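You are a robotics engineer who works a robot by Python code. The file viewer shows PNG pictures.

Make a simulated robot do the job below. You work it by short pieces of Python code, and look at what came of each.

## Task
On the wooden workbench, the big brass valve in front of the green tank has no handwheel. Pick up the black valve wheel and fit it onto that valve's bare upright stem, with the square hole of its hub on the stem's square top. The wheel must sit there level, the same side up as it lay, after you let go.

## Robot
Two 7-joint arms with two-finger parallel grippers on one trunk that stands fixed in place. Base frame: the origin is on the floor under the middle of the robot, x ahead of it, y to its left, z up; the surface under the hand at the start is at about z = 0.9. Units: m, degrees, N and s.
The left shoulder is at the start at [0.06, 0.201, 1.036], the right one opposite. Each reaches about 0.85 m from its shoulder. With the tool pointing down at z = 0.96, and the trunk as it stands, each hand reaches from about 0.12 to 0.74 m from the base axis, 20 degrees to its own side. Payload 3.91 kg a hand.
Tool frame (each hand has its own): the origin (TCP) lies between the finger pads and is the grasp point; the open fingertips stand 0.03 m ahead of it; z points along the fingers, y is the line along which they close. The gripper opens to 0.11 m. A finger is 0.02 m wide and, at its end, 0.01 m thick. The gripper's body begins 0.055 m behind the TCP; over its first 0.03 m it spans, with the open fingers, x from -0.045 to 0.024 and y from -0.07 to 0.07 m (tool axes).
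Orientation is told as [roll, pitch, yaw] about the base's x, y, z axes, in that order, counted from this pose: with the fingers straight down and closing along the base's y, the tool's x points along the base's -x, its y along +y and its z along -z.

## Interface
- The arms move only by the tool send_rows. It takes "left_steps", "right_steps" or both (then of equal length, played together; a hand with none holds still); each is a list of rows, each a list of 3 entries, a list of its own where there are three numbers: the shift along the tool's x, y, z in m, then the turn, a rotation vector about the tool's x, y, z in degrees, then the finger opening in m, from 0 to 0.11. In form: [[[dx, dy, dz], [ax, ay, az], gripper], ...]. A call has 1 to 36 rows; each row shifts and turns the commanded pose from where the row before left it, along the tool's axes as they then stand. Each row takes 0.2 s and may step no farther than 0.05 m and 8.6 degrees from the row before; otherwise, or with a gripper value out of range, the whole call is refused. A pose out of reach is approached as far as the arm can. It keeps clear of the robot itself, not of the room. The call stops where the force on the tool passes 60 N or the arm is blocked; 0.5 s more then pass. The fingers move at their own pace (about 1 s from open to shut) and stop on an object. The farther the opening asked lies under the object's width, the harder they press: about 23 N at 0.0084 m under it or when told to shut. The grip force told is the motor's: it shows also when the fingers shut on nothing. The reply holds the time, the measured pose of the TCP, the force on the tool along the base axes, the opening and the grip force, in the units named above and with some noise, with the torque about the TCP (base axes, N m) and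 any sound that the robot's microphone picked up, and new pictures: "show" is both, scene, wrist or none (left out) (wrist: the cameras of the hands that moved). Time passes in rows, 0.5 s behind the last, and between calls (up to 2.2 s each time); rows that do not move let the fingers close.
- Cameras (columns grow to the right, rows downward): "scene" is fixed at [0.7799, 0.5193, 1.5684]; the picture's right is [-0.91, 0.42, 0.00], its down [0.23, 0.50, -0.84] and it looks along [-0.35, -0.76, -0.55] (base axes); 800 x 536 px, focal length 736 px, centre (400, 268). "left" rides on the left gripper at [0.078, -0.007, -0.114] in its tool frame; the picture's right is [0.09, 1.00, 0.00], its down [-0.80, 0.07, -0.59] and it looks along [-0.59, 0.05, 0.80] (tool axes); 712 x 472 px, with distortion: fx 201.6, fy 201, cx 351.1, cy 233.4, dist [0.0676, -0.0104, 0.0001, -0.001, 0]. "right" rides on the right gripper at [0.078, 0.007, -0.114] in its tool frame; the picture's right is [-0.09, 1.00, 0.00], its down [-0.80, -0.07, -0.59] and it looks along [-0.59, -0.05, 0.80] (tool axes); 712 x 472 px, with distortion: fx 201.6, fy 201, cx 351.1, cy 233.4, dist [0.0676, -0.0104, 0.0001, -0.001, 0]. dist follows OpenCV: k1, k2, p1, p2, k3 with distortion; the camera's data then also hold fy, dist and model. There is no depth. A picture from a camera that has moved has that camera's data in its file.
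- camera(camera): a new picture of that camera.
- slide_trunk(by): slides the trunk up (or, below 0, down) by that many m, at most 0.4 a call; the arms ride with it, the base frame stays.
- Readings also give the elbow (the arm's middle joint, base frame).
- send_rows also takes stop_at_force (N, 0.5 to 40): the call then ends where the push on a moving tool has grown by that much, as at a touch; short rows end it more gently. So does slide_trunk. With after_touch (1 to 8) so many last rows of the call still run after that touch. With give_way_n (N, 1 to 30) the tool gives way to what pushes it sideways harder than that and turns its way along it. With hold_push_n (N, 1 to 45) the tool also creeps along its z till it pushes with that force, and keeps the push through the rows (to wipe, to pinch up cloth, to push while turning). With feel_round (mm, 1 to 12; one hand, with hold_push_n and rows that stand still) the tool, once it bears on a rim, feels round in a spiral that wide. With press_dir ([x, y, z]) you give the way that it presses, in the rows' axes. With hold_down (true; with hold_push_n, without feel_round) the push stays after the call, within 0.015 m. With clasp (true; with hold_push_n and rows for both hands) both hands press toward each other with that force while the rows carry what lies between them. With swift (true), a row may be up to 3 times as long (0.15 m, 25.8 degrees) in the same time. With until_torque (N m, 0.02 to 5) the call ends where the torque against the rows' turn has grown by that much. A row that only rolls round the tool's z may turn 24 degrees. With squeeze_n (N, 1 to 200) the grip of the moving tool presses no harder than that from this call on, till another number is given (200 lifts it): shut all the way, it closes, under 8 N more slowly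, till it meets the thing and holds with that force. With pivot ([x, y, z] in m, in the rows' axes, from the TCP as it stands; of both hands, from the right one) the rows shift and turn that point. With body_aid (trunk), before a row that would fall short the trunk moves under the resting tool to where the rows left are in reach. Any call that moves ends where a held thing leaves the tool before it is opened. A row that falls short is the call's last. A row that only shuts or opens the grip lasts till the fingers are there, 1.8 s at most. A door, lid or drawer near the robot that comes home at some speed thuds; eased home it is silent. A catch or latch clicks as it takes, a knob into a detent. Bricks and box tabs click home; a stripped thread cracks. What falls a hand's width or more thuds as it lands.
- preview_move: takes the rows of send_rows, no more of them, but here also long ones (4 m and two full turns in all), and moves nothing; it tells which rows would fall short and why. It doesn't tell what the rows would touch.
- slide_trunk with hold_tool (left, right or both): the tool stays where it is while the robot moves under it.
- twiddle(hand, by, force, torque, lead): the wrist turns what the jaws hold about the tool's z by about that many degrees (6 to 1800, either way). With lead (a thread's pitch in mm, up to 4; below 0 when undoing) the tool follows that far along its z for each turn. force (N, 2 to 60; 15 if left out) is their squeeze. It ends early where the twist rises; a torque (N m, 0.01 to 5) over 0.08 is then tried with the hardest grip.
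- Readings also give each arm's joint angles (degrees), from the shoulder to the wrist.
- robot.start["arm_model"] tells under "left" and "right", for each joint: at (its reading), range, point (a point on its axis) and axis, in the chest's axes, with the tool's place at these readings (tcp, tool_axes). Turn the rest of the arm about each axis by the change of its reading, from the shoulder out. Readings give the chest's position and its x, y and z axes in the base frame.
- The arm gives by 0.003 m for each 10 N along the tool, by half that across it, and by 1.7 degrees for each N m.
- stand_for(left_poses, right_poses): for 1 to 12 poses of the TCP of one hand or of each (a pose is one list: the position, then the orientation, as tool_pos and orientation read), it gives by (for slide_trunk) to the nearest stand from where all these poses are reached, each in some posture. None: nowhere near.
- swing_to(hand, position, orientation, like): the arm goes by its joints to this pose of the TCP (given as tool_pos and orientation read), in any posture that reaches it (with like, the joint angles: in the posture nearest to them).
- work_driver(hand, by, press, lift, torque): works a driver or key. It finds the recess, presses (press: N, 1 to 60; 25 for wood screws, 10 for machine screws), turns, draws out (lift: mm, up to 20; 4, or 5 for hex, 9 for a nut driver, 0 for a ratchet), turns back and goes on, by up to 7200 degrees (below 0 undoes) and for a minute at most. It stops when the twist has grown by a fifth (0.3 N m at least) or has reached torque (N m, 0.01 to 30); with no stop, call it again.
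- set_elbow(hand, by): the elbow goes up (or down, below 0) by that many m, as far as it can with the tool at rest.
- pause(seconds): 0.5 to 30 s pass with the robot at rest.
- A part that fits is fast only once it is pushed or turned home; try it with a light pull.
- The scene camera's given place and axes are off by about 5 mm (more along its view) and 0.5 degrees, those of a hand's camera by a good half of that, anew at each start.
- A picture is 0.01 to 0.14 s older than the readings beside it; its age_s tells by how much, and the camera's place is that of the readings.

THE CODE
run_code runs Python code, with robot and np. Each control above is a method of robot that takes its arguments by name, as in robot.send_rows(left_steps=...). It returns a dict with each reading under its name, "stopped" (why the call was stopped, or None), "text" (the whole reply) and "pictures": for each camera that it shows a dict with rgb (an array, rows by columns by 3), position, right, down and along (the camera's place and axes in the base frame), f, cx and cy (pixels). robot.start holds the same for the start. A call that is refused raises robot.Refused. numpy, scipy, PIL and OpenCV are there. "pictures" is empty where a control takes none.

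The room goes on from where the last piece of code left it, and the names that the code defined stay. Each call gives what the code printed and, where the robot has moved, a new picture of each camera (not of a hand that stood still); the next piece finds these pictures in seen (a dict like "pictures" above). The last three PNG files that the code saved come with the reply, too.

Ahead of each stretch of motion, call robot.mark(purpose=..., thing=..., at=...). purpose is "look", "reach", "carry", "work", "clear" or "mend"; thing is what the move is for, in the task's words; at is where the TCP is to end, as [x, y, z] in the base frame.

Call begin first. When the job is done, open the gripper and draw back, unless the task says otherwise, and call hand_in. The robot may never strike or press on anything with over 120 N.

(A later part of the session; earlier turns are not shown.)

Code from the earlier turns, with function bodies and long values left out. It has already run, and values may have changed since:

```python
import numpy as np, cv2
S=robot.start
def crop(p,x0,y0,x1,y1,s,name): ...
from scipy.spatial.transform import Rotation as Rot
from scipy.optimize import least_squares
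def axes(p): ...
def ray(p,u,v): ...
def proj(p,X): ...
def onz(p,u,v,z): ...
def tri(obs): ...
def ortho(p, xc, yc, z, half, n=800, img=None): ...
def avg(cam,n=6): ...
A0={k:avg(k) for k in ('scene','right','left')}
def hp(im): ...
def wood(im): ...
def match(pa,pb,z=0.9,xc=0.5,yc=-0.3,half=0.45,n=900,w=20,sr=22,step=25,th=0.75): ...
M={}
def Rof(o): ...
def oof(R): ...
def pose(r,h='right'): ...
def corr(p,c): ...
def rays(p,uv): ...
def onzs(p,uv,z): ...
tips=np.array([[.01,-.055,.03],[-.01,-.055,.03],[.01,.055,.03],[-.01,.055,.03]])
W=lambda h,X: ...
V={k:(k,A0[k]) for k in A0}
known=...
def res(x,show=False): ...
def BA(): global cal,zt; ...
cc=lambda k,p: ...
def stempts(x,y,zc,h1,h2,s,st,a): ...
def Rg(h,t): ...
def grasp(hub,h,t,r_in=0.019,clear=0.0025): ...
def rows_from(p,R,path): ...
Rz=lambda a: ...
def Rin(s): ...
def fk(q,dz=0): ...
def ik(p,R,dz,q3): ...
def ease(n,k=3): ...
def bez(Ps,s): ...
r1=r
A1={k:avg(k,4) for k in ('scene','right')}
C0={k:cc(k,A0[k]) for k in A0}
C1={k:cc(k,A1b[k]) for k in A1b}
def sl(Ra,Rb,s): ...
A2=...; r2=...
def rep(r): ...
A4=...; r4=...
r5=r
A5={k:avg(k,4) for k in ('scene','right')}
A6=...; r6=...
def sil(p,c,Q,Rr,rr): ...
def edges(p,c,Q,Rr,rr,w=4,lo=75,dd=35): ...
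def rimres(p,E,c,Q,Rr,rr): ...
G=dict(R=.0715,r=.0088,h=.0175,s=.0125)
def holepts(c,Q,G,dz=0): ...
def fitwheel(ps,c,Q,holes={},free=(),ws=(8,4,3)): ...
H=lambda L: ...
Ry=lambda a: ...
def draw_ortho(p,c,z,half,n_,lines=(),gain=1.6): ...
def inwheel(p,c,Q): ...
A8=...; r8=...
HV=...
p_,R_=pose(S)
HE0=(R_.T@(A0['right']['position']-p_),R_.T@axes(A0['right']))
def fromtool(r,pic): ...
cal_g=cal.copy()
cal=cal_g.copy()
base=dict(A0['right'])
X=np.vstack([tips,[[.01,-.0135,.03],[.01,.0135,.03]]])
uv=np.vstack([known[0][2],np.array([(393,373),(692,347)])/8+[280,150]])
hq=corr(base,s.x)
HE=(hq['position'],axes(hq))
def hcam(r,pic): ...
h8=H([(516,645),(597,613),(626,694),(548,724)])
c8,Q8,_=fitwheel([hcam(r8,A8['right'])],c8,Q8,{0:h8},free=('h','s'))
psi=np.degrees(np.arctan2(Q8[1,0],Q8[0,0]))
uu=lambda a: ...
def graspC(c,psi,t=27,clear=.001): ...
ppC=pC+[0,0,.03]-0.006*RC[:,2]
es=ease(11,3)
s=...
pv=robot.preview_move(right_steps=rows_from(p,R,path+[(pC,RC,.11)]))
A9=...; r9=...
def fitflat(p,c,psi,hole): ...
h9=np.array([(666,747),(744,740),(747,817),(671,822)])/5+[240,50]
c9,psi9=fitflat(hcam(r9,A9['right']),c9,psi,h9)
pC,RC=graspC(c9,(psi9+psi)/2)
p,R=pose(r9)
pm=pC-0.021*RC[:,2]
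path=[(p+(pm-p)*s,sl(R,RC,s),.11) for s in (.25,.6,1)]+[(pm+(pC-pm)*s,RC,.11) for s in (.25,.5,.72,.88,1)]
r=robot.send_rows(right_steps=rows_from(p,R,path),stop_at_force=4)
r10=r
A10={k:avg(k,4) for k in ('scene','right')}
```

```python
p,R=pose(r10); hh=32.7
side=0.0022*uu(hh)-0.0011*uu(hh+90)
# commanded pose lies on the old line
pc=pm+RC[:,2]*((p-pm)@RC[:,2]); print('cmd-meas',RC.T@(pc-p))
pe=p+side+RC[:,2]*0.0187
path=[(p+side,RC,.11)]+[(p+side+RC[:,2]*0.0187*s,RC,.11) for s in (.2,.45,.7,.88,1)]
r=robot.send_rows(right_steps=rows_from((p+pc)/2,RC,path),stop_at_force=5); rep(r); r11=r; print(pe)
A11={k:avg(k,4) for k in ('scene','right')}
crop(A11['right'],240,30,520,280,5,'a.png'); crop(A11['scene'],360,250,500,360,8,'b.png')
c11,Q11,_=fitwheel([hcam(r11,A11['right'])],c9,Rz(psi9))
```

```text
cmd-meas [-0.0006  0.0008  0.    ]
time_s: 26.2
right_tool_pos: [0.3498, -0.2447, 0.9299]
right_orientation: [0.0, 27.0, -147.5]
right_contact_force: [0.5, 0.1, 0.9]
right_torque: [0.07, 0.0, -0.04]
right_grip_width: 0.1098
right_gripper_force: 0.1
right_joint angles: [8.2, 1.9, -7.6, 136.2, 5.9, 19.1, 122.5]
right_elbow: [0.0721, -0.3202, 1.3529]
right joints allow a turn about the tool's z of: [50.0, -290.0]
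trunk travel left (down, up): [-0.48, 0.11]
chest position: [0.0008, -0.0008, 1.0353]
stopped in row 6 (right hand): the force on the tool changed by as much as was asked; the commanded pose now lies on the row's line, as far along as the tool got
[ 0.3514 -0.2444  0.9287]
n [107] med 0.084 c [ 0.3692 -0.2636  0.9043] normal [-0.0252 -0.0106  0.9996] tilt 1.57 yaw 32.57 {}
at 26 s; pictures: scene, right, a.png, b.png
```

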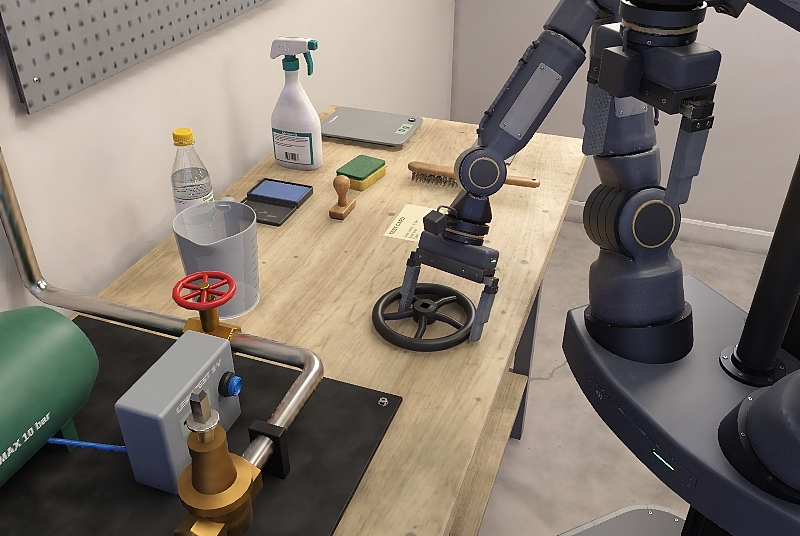

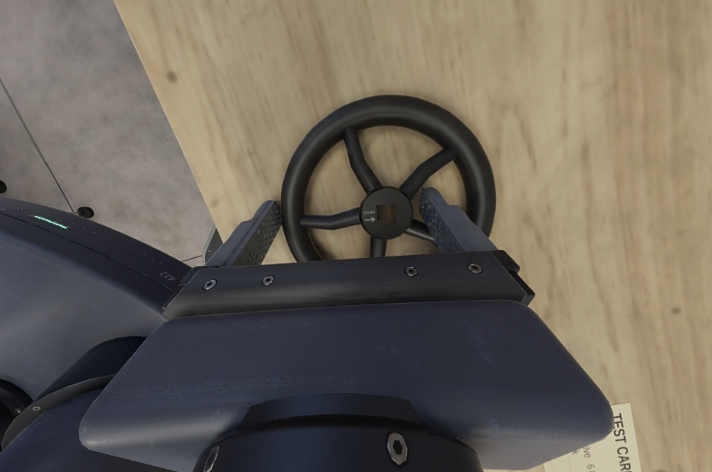

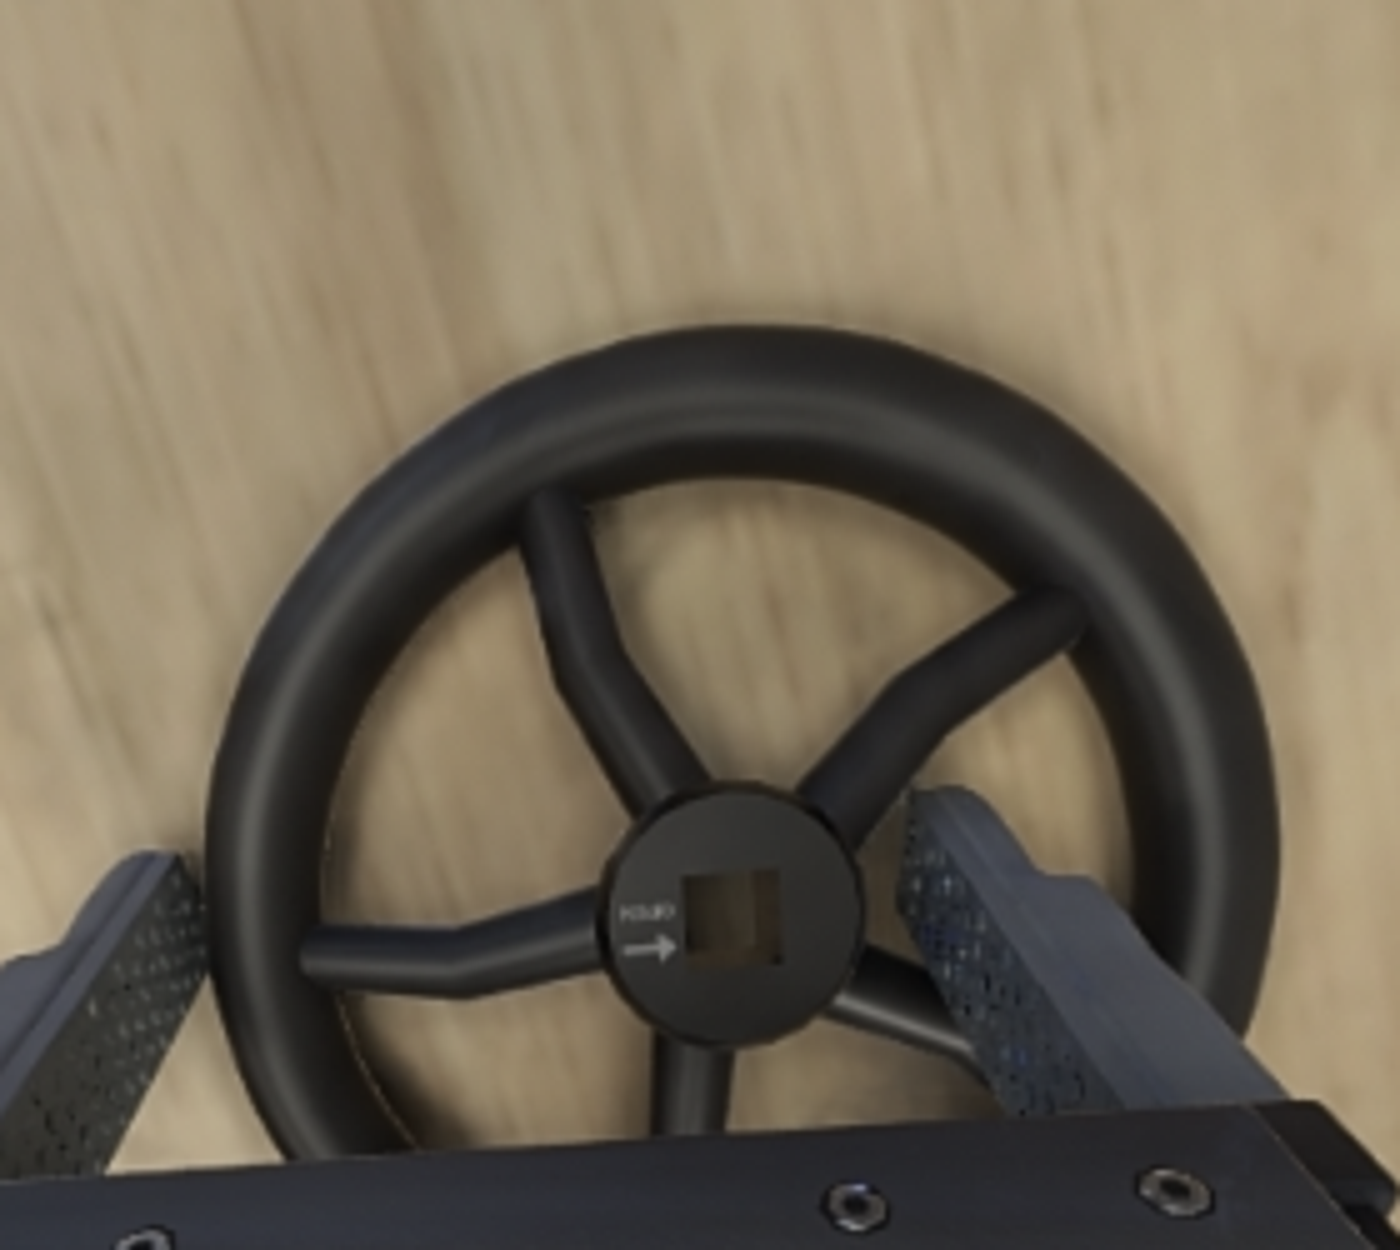

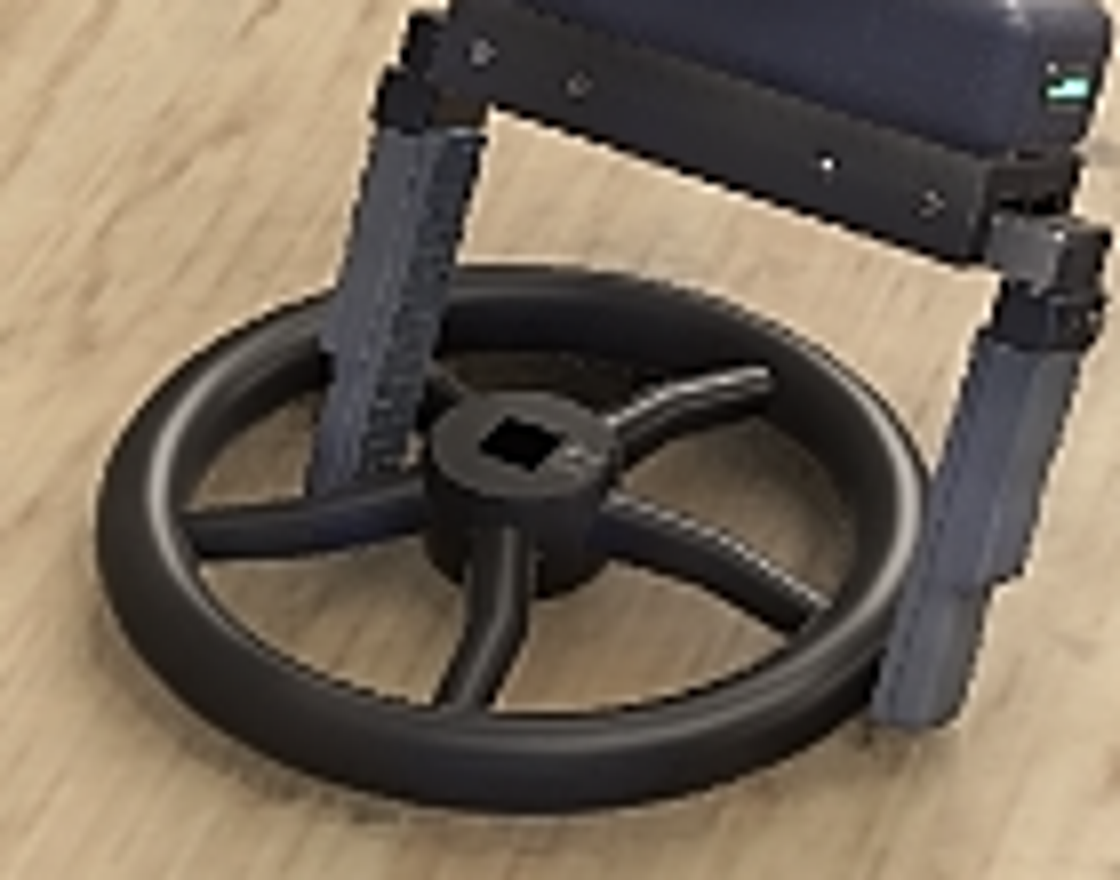

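```python
d=RC.T@(np.array([0,0,.0004])+0.0004*uu(hh))
r=robot.send_rows(right_steps=[[d.tolist(),[0,0,0],0.0],[[0,0,0],[0,0,0],0.0]]); rep(r); r12=r
A12={k:avg(k,4) for k in ('scene','right')}
crop(A12['right'],240,30,520,280,5,'a.png'); crop(A12['scene'],360,250,500,360,8,'b.png')
c12,Q12,_=fitwheel([hcam(r12,A12['right'])],c9,Rz(psi9)); _=fitwheel([cc('scene',A12['scene'])],c12,Q12)
```

```text
time_s: 31.5
right_tool_pos: [0.3495, -0.2447, 0.93]
right_orientation: [0.0, 26.5, -147.7]
right_contact_force: [-1.2, 3.8, 1.3]
right_torque: [-0.14, 0.11, -0.03]
right_grip_width: 0.105
right_gripper_force: 22.9
right_joint angles: [8.0, 1.9, -7.6, 135.9, 4.8, 19.6, 123.9]
right_elbow: [0.0721, -0.3202, 1.3529]
right joints allow a turn about the tool's z of: [50.0, -290.0]
trunk travel left (down, up): [-0.48, 0.11]
chest position: [0.0007, -0.0006, 1.0353]
n [100] med 0.087 c [ 0.3695 -0.2638  0.9043] normal [-0.0267  0.0005  0.9996] tilt 1.53 yaw 31.63 {}
n [112] med 0.172 c [ 0.3674 -0.2721  0.9033] normal [-0.0001  0.0016  1.    ] tilt 0.09 yaw 38.37 {}
at 32 s; pictures: scene, right, a.png, b.png
```

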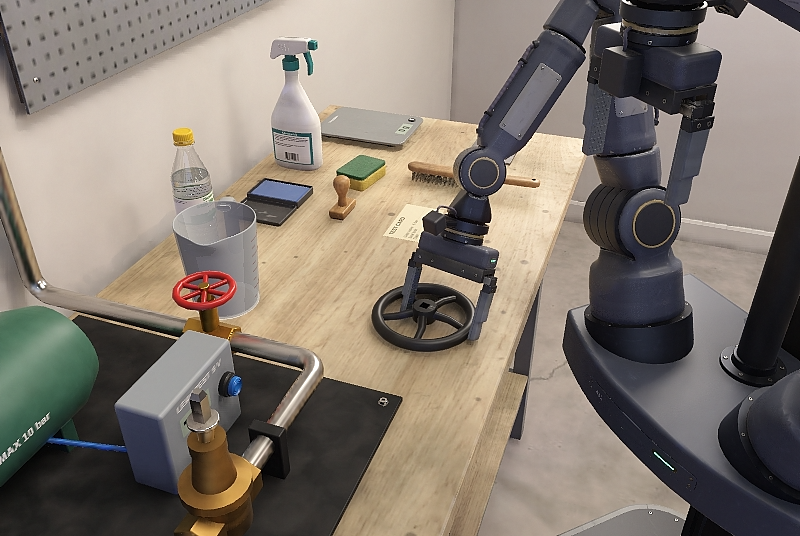

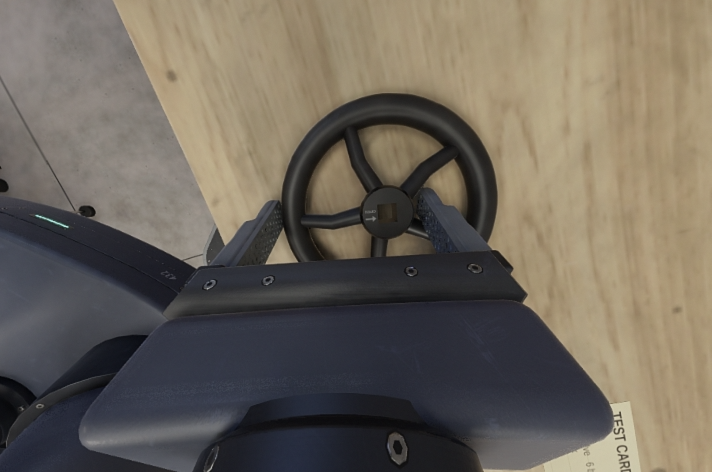

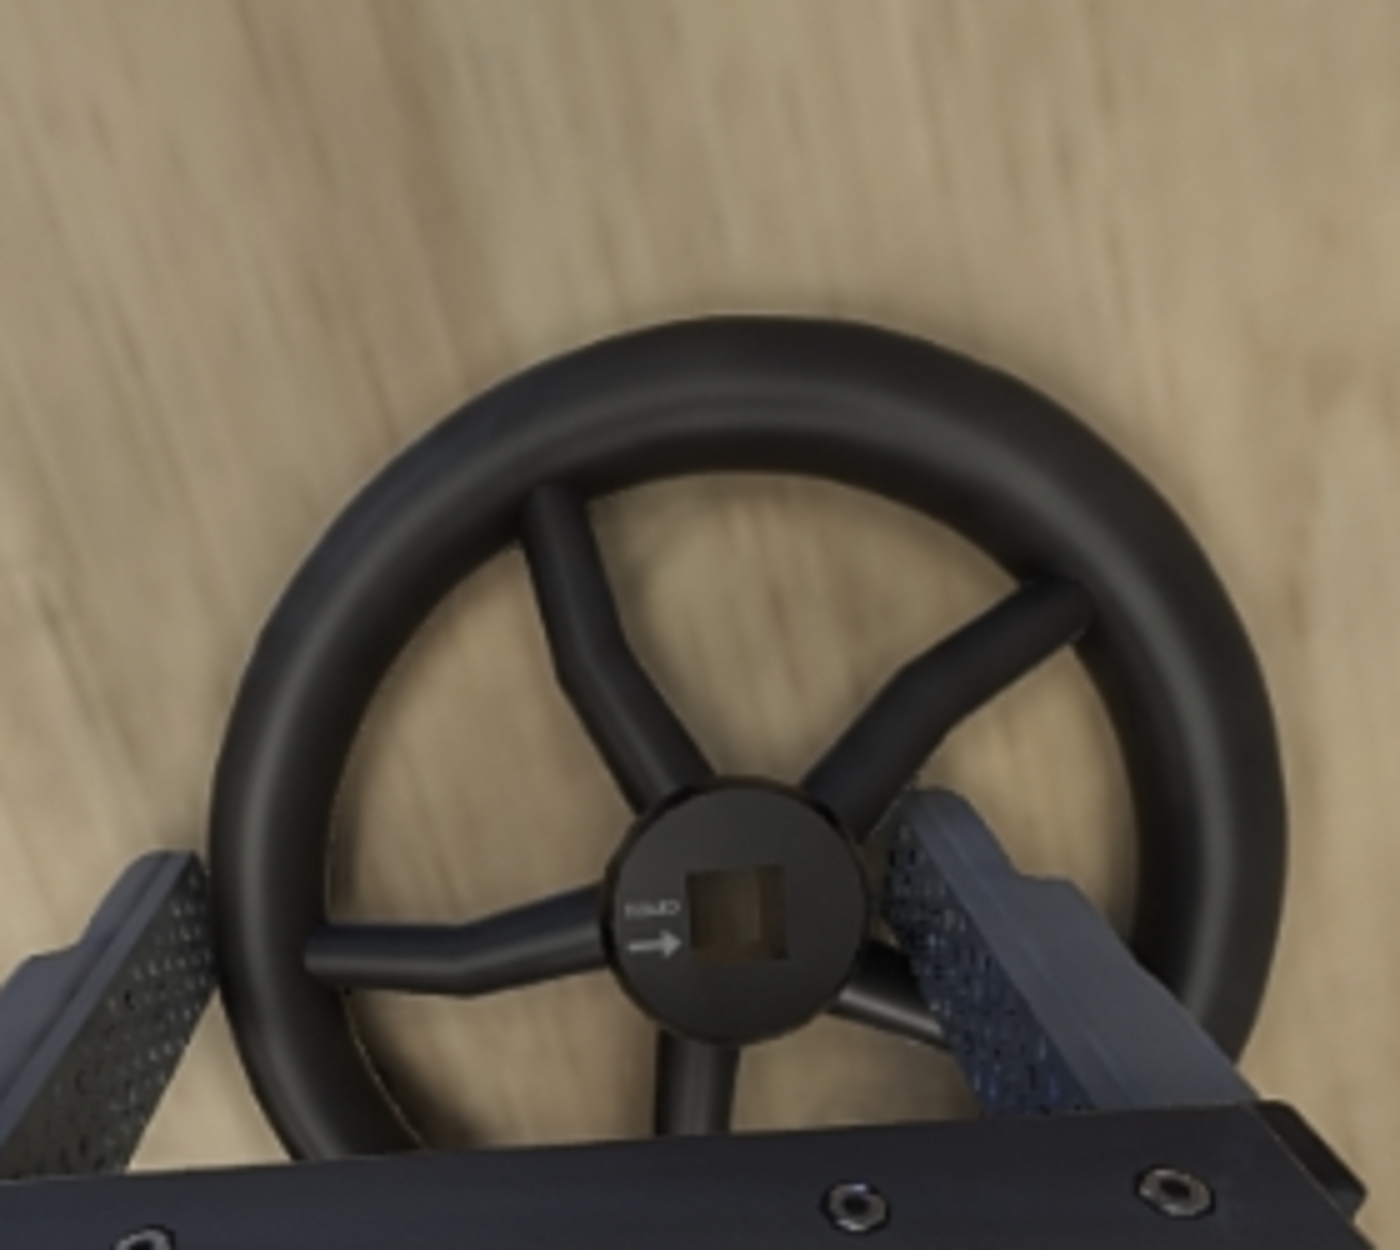

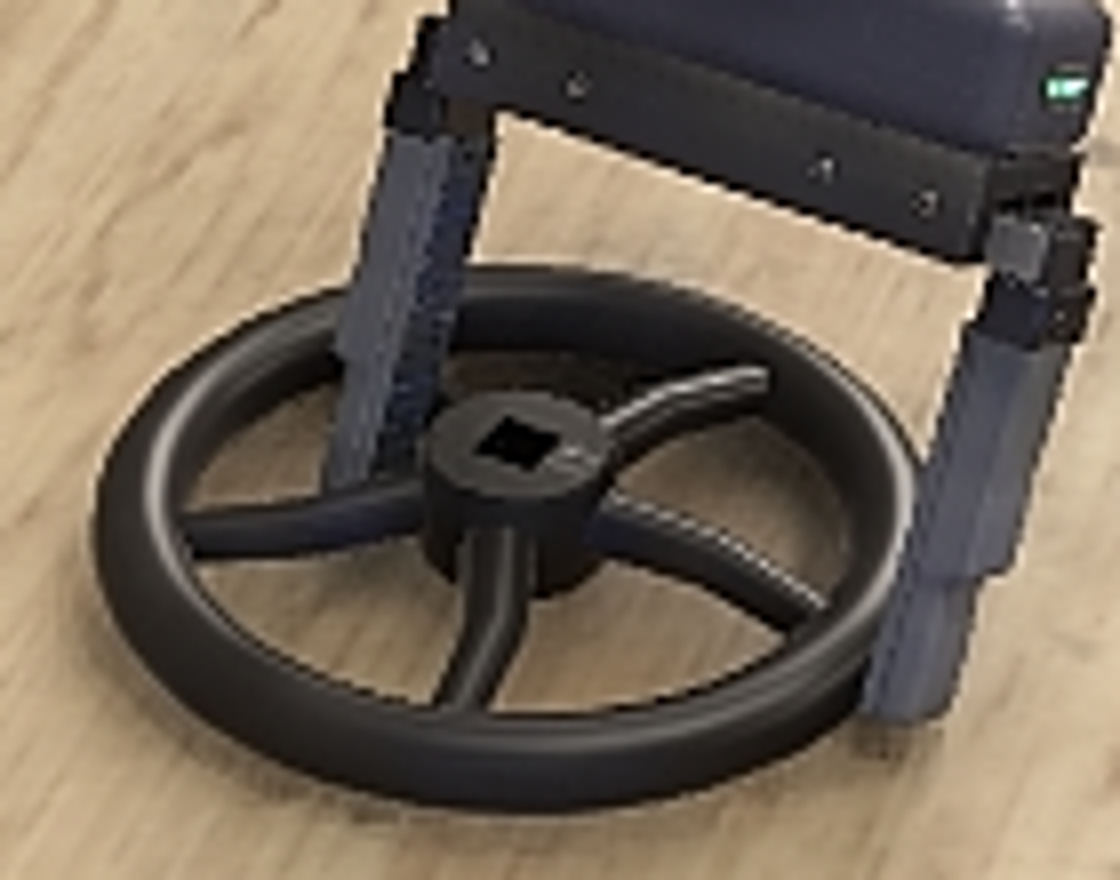

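```python
p,R=pose(r12)
robot.mark(purpose='carry',thing='black valve wheel',at=[0.712,0.005,1.11])
path=[(p+np.array([0,0,.025])*s,R,0.0) for s in ease(4,2)]
r=robot.send_rows(right_steps=rows_from(p,R,path)); rep(r); r13=r
A13={k:avg(k,4) for k in ('scene','right','left')}
crop(A13['right'],240,30,520,280,5,'a.png'); crop(A13['scene'],360,240,500,350,8,'b.png')
c13,Q13,_=fitwheel([hcam(r13,A13['right'])],c12+[0,0,.025],Q12); _=fitwheel([cc('scene',A13['scene'])],c13,Q13); _=fitwheel([cc('left',A13['left'])],c13,Q13)
```

```text
time_s: 33.1
right_tool_pos: [0.353, -0.2457, 0.9546]
right_orientation: [-0.6, 26.5, -147.9]
right_contact_force: [-0.9, -0.1, -5.1]
right_torque: [0.23, 0.24, 0.0]
right_grip_width: 0.103
right_gripper_force: 22.6
right_joint angles: [6.7, -1.7, -6.6, 134.0, 1.2, 25.3, 129.5]
right_elbow: [0.0505, -0.3123, 1.351]
right joints allow a turn about the tool's z of: [40.0, -300.0]
trunk travel left (down, up): [-0.48, 0.11]
chest position: [0.0014, -0.0012, 1.0352]
n [51] med 0.243 c [ 0.388  -0.2631  0.9313] normal [ 0.4374 -0.0057  0.8993] tilt 25.94 yaw 35.37 {}
n [14] med 0.101 c [ 0.4493 -0.1382  1.0353] normal [ 0.3802 -0.1855  0.9061] tilt 25.03 yaw 31.49 {}
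n [47] med 0.631 c [ 0.3629 -0.2512  0.9689] normal [ 0.0736 -0.1481  0.9862] tilt 9.52 yaw 35.68 {}
at 33 s; pictures: scene, right, a.png, b.png
```

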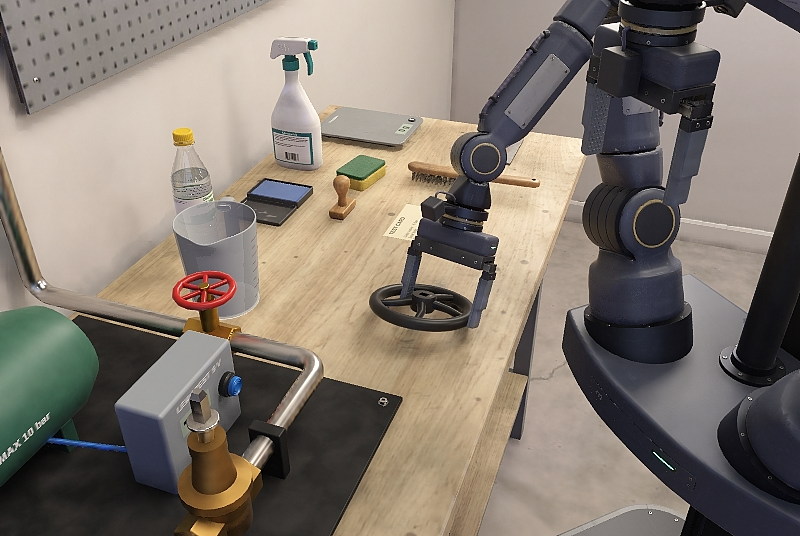

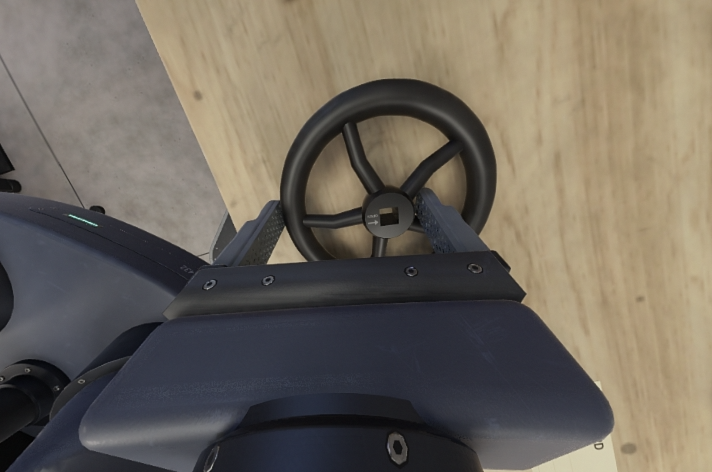

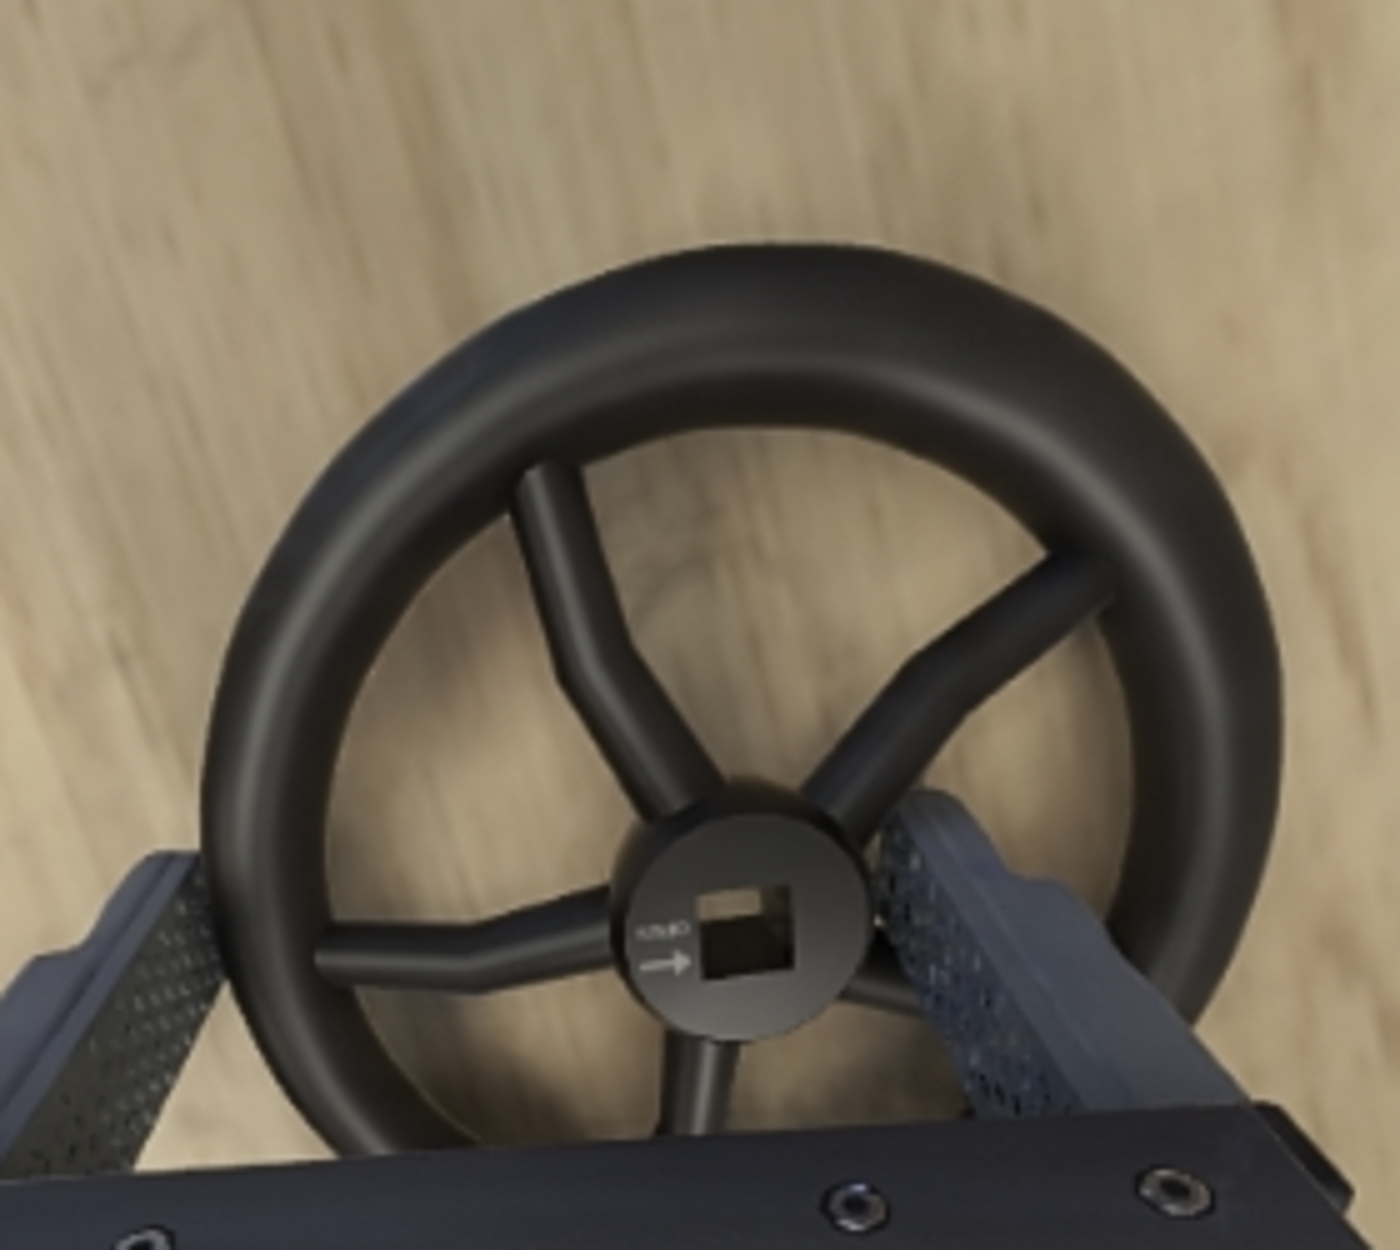

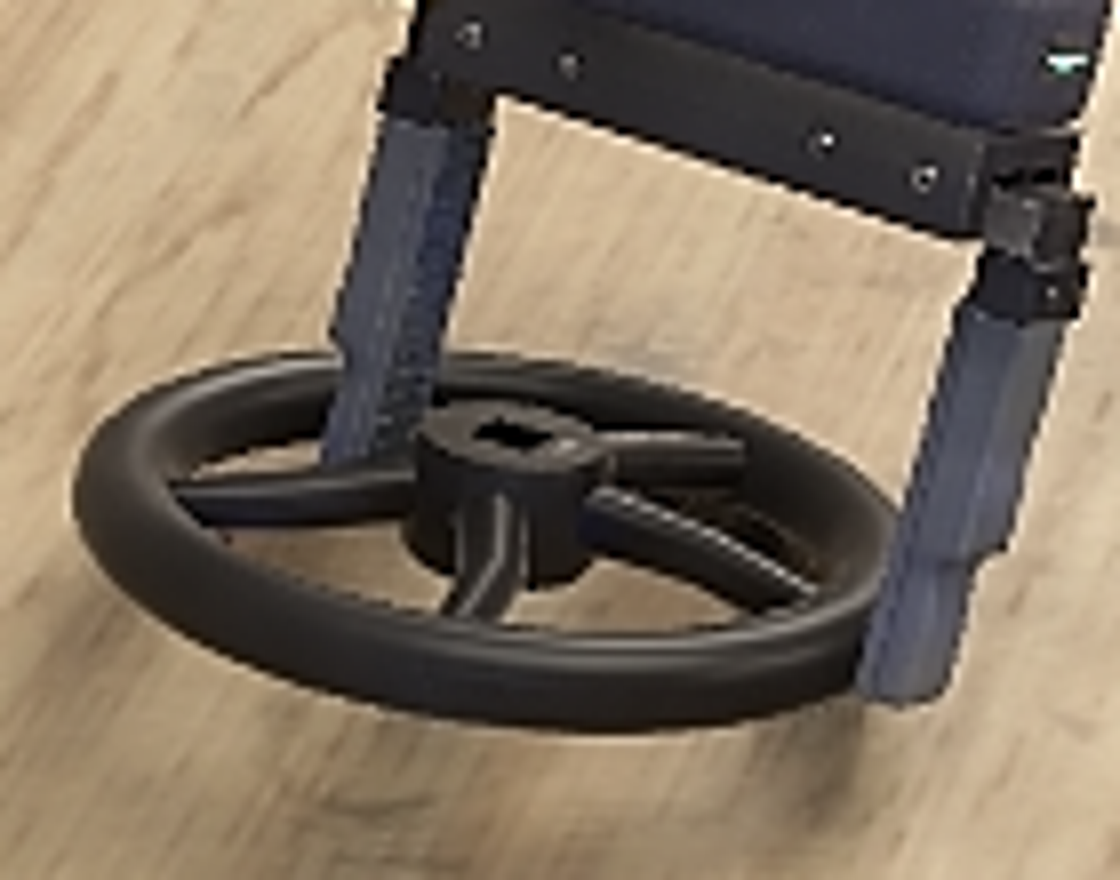

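```python
Rp=lambda h,a:Rot.from_rotvec(uu(h+90)*np.radians(a)).as_matrix()
H2=lambda L:np.array(L)/5+[240,30]
h13=H2([(695,890),(791,883),(794,970),(704,981)])
c13,Q13,_=fitwheel([hcam(r13,A13['right'])],c12+[0.004,0,.025],Rp(32,-14)@Rz(32),{0:h13},ws=(10,6,4,3))
cal_b=np.r_[np.array([3.1186,-1.2135,-7.2643,-2.8039,4.9551,2.4135,3.6036,-0.1292,1.5775,3.1823,-6.1294,0.3151,0.6629,-3.8734,-4.4843,5.3324,-3.589,-0.3302])/1000,.8975]; cal=cal_b
_=fitwheel([cc('scene',A13['scene'])],c13,Q13); _=fitwheel([cc('left',A13['left'])],c13,Q13)
print('lowest',c13[2]-G['R']*np.sqrt(1-Q13[2,2]**2)-G['r'])
r=robot.pause(seconds=0.5); rep(r); r14=r
A14={k:avg(k,4) for k in ('scene','right','left')}
c14,Q14,_=fitwheel([hcam(r14,A14['right'])],c13,Q13);_=fitwheel([cc('scene',A14['scene'])],c13,Q13)
crop(A14['right'],240,30,520,280,5,'a.png'); crop(A14['left'],140,80,260,200,8,'b.png')
```

```text
n [113] med 0.099 c [ 0.376  -0.264   0.9264] normal [-0.2122 -0.1847  0.9596] tilt 16.34 yaw 35.14 {}
n [99] med 0.159 c [ 0.374  -0.2669  0.9235] normal [-0.2076 -0.1823  0.9611] tilt 16.04 yaw 34.35 {}
n [123] med 0.128 c [ 0.3751 -0.2656  0.9261] normal [-0.2055 -0.1826  0.9615] tilt 15.96 yaw 35.76 {}
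lowest 0.8975350996517264
time_s: 33.6
right_tool_pos: [0.3529, -0.2462, 0.9549]
right_orientation: [-0.6, 26.5, -147.9]
right_contact_force: [0.2, 1.0, -5.5]
right_mean force: [-0.17, 0.25, -5.37]
right_torque: [0.2, 0.31, 0.0]
right_grip_width: 0.103
right_gripper_force: 23.5
right_joint angles: [6.8, -1.8, -6.6, 134.0, 1.2, 25.4, 129.4]
right_elbow: [0.0486, -0.3165, 1.3527]
trunk travel left (down, up): [-0.48, 0.11]
chest position: [0.0013, -0.0011, 1.0352]
n [111] med 0.101 c [ 0.3759 -0.2645  0.9266] normal [-0.2219 -0.1909  0.9562] tilt 17.02 yaw 35.47 {}
n [99] med 0.149 c [ 0.3741 -0.2668  0.9244] normal [-0.2107 -0.1865  0.9596] tilt 16.34 yaw 36.11 {}
at 34 s; pictures: scene, a.png, b.png
```

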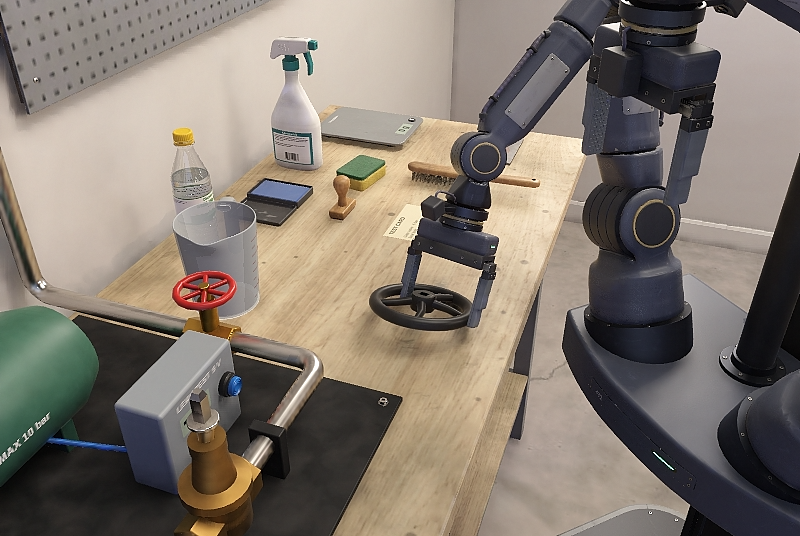

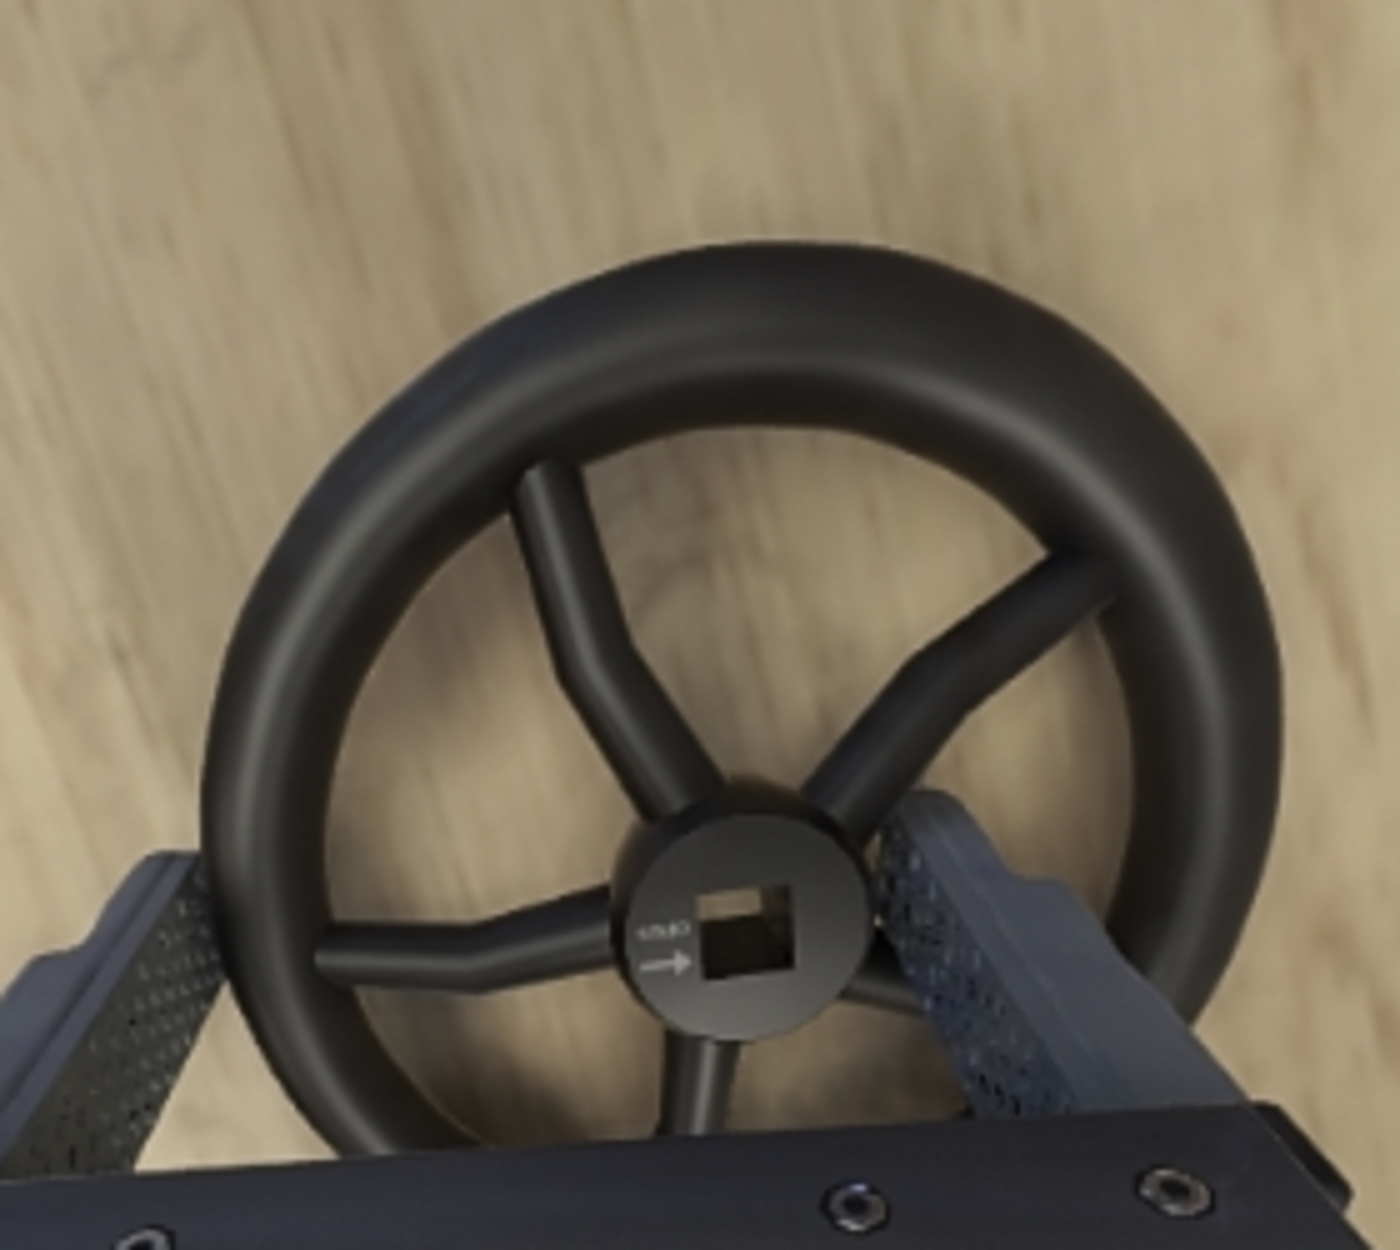

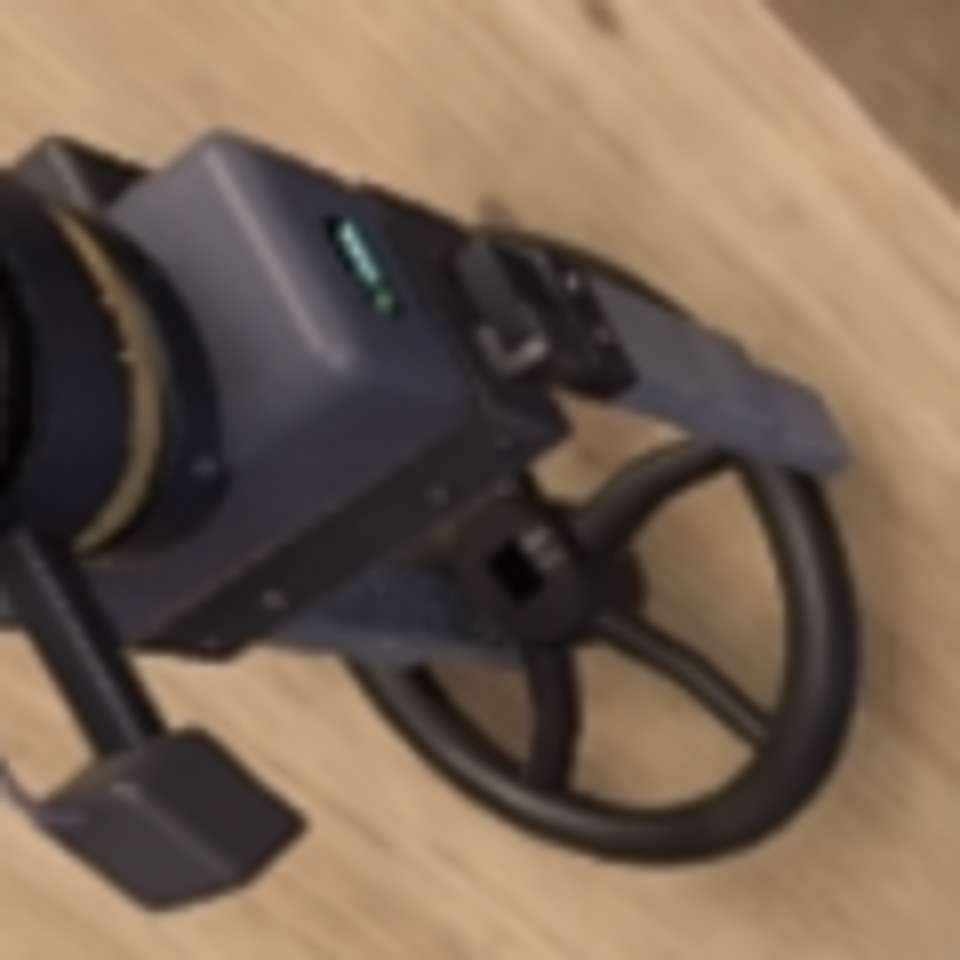

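```python
def fkh(h,q,dz=0):
    m=S['arm_model'][h]; R=np.eye(3);tt=np.zeros(3);pts=[]
    for i in range(7):
        a=np.array(m['axis'][i]);a=a/np.linalg.norm(a);pt=np.array(m['point'][i]); pts.append(R@pt+tt)
        Q=Rot.from_rotvec(a*np.radians(q[i]-m['at'][i])).as_matrix(); tt=tt+R@(pt-Q@pt); R=R@Q
    o=np.array(S['chest position'])+[0,0,dz]
    return R@m['tcp']+tt+o,R@np.array(m['tool_axes']).T,np.array(pts)+o
def ikh(h,p,R,q0,w=.02):
    m=S['arm_model'][h]; lo,hi=np.array(m['range']).T
    def f(q):
        a,B,_=fkh(h,q); return np.r_[(a-p)*1000,Rot.from_matrix(B.T@R).as_rotvec(degrees=True),(q[2]-q0[2])*w]
    s=least_squares(f,np.clip(q0,lo+1,hi-1),bounds=(lo,hi)); return s.x.round(0),round(s.cost,2),fkh(h,s.x)[2][[3,5]].round(2).tolist()
def sidegrip(c,sp,pitch=11.5,rt=.024,camright=True):
    # c: rim centre, sp: direction of the spoke from the hub
    a=np.radians(pitch); z=-uu(sp)*np.cos(a)+np.array([0,0,np.sin(a)]); x=uu(sp+90)*(1 if camright else -1)
    R=np.c_[x,np.cross(z,x),z]; rim=np.array(c)+uu(sp)*G['R']
    return rim+z*((G['R']-rt)/np.cos(a)-.03),R
for nm,c,sp in (('hand-over',[.52,-.12,1.10],140),('hand-over',[.55,-.08,1.12],150),('over',[.735,-.01,1.135],154),('seat',[.735,-.01,1.07],154)):
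    p,R=sidegrip(c,sp)
    for q3 in (-30,-10,10): print(nm,p,oof(R).round(0),*ikh('left',p,R,[-40,50,q3,100,0,-50,-90]))
for c,sp in (([.52,-.12,1.10],140),([.55,-.08,1.12],150)):
    h=sp-15; print('right',*ikh('right',np.array(c)+uu(h+90)*.029+[0,0,.022],Rg(h,0),[0,30,-6,80,0,80,50]))
p,R=pose(r14); print('tips in wheel frame'); 
for X in tips*[1,.103/.11,1]: print(Q14.T@(p+R@X-c14))
```

```text
hand-over [ 0.4791 -0.0857  1.1036] [-102.    0.   50.] [ -87.  115. -100.  123.    8.  -74. -172.] 0.99 [[0.08, -0.14, 1.0], [0.33, 0.04, 1.06]]
hand-over [ 0.4791 -0.0857  1.1036] [-102.    0.   50.] [-39.  38. -10. 123. -11. -71.  84.] 0.0 [[0.22, 0.17, 1.33], [0.33, 0.04, 1.06]]
hand-over [ 0.4791 -0.0857  1.1036] [-102.    0.   50.] [-22.  38.  10. 123. -12. -69.  72.] 0.0 [[0.25, 0.22, 1.31], [0.33, 0.04, 1.06]]
hand-over [ 0.5038 -0.0533  1.1236] [-102.    0.   60.] [ -85.  113. -104.  122.    3.  -65. -172.] 1.09 [[0.09, -0.14, 1.02], [0.33, 0.05, 1.08]]
hand-over [ 0.5038 -0.0533  1.1236] [-102.    0.   60.] [-39.  35. -10. 122.  -1. -68.  79.] 0.0 [[0.21, 0.18, 1.34], [0.33, 0.05, 1.08]]
hand-over [ 0.5038 -0.0533  1.1236] [-102.    0.   60.] [-22.  35.  10. 122.  -1. -68.  68.] 0.0 [[0.24, 0.23, 1.32], [0.33, 0.05, 1.08]]
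over [0.687  0.0134 1.1386] [-102.    0.   64.] [ -52.  107. -115.   90.    7.  -60. -172.] 1.43 [[0.26, -0.07, 1.03], [0.51, 0.1, 1.1]]
over [0.687  0.0134 1.1386] [-102.    0.   64.] [-21.  45. -10.  90. -18. -50.  92.] 0.0 [[0.28, 0.2, 1.29], [0.51, 0.1, 1.1]]
over [0.687  0.0134 1.1386] [-102.    0.   64.] [ -8.  45.  10.  90. -19. -46.  79.] 0.0 [[0.3, 0.25, 1.27], [0.51, 0.1, 1.1]]
seat [0.687  0.0134 1.0736] [-102.    0.   64.] [ -50.  118. -116.   91.   18.  -58. -172.] 1.48 [[0.25, -0.07, 0.96], [0.51, 0.1, 1.03]]
seat [0.687  0.0134 1.0736] [-102.    0.   64.] [-19.  52. -10.  91. -18. -58.  91.] 0.0 [[0.31, 0.19, 1.26], [0.51, 0.1, 1.03]]
seat [0.687  0.0134 1.0736] [-102.    0.   64.] [ -5.  52.  10.  91. -21. -54.  77.] 0.0 [[0.33, 0.25, 1.24], [0.51, 0.1, 1.03]]
right [-24.  28.  -6.  71. -16.  88.  75.] 0.0 [[0.2, -0.24, 1.34], [0.5, -0.14, 1.33]]
right [-26.  36.  -6.  57. -15.  95.  66.] 0.0 [[0.24, -0.21, 1.32], [0.53, -0.1, 1.35]]
tips in wheel frame
[ 0.0181  0.0787 -0.001 ]
[-0.0015  0.0796 -0.0043]
[ 0.0125 -0.0241  0.0025]
[-0.0072 -0.0231 -0.0009]
at 34 s; pictures: none, as the robot has not moved
```

```python
p,R=pose(r14)
nz=(Q14[:,2]+np.array([-.2107,-.1865,.9596]))/2; nz/=np.linalg.norm(nz)
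ax=np.cross(nz,[0,0,1]); al=np.arcsin(np.linalg.norm(ax)); ax/=np.linalg.norm(ax)
dn=np.array([0,0,-1.])+nz*nz[2]; dn/=np.linalg.norm(dn); F=c14+G['R']*dn; dh=dn*[1,1,0]/np.linalg.norm(dn[:2])
path=[]
for s in ease(6,2):
    T=Rot.from_rotvec(ax*al*s).as_matrix(); path.append((F+T@(p-F)-dh*G['r']*al*s,T@R,0.0))
print(path[-1][0],oof(path[-1][1]))
robot.mark(purpose='mend',thing='black valve wheel',at=path[-1][0].tolist())
r=robot.send_rows(right_steps=rows_from(p,R,path),stop_at_force=15); rep(r); r15=r
A15={k:avg(k,3) for k in ('scene','right')}
c15,Q15,_=fitwheel([hcam(r15,A15['right'])],F-dh*(G['R']+.0025),Rz(34)); _=fitwheel([cc('scene',A15['scene'])],c15,Q15)
crop(A15['right'],240,30,520,280,5,'a.png')
```

```text
[ 0.3634 -0.2371  0.9348] [   2.0136   10.0028 -147.0728]
time_s: 35.1
right_tool_pos: [0.362, -0.2361, 0.9346]
right_orientation: [2.1, 10.3, -147.0]
right_contact_force: [-1.4, -0.1, -1.6]
right_torque: [0.04, 0.03, -0.05]
right_grip_width: 0.103
right_gripper_force: 22.7
right_joint angles: [0.1, 8.1, -2.0, 127.6, -26.6, 36.4, 163.9]
right_elbow: [0.108, -0.3171, 1.3484]
right joints allow a turn about the tool's z of: [10.0, -360.0]
trunk travel left (down, up): [-0.48, 0.11]
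chest position: [0.0014, -0.001, 1.0353]
n [108] med 0.104 c [ 0.3789 -0.26    0.9058] normal [-0.0025 -0.0038  1.    ] tilt 0.26 yaw 35.71 {}
n [108] med 0.207 c [ 0.3801 -0.26    0.9072] normal [ 0.0022 -0.0052  1.    ] tilt 0.33 yaw 28.97 {}
at 35 s; pictures: scene, right, a.png
```

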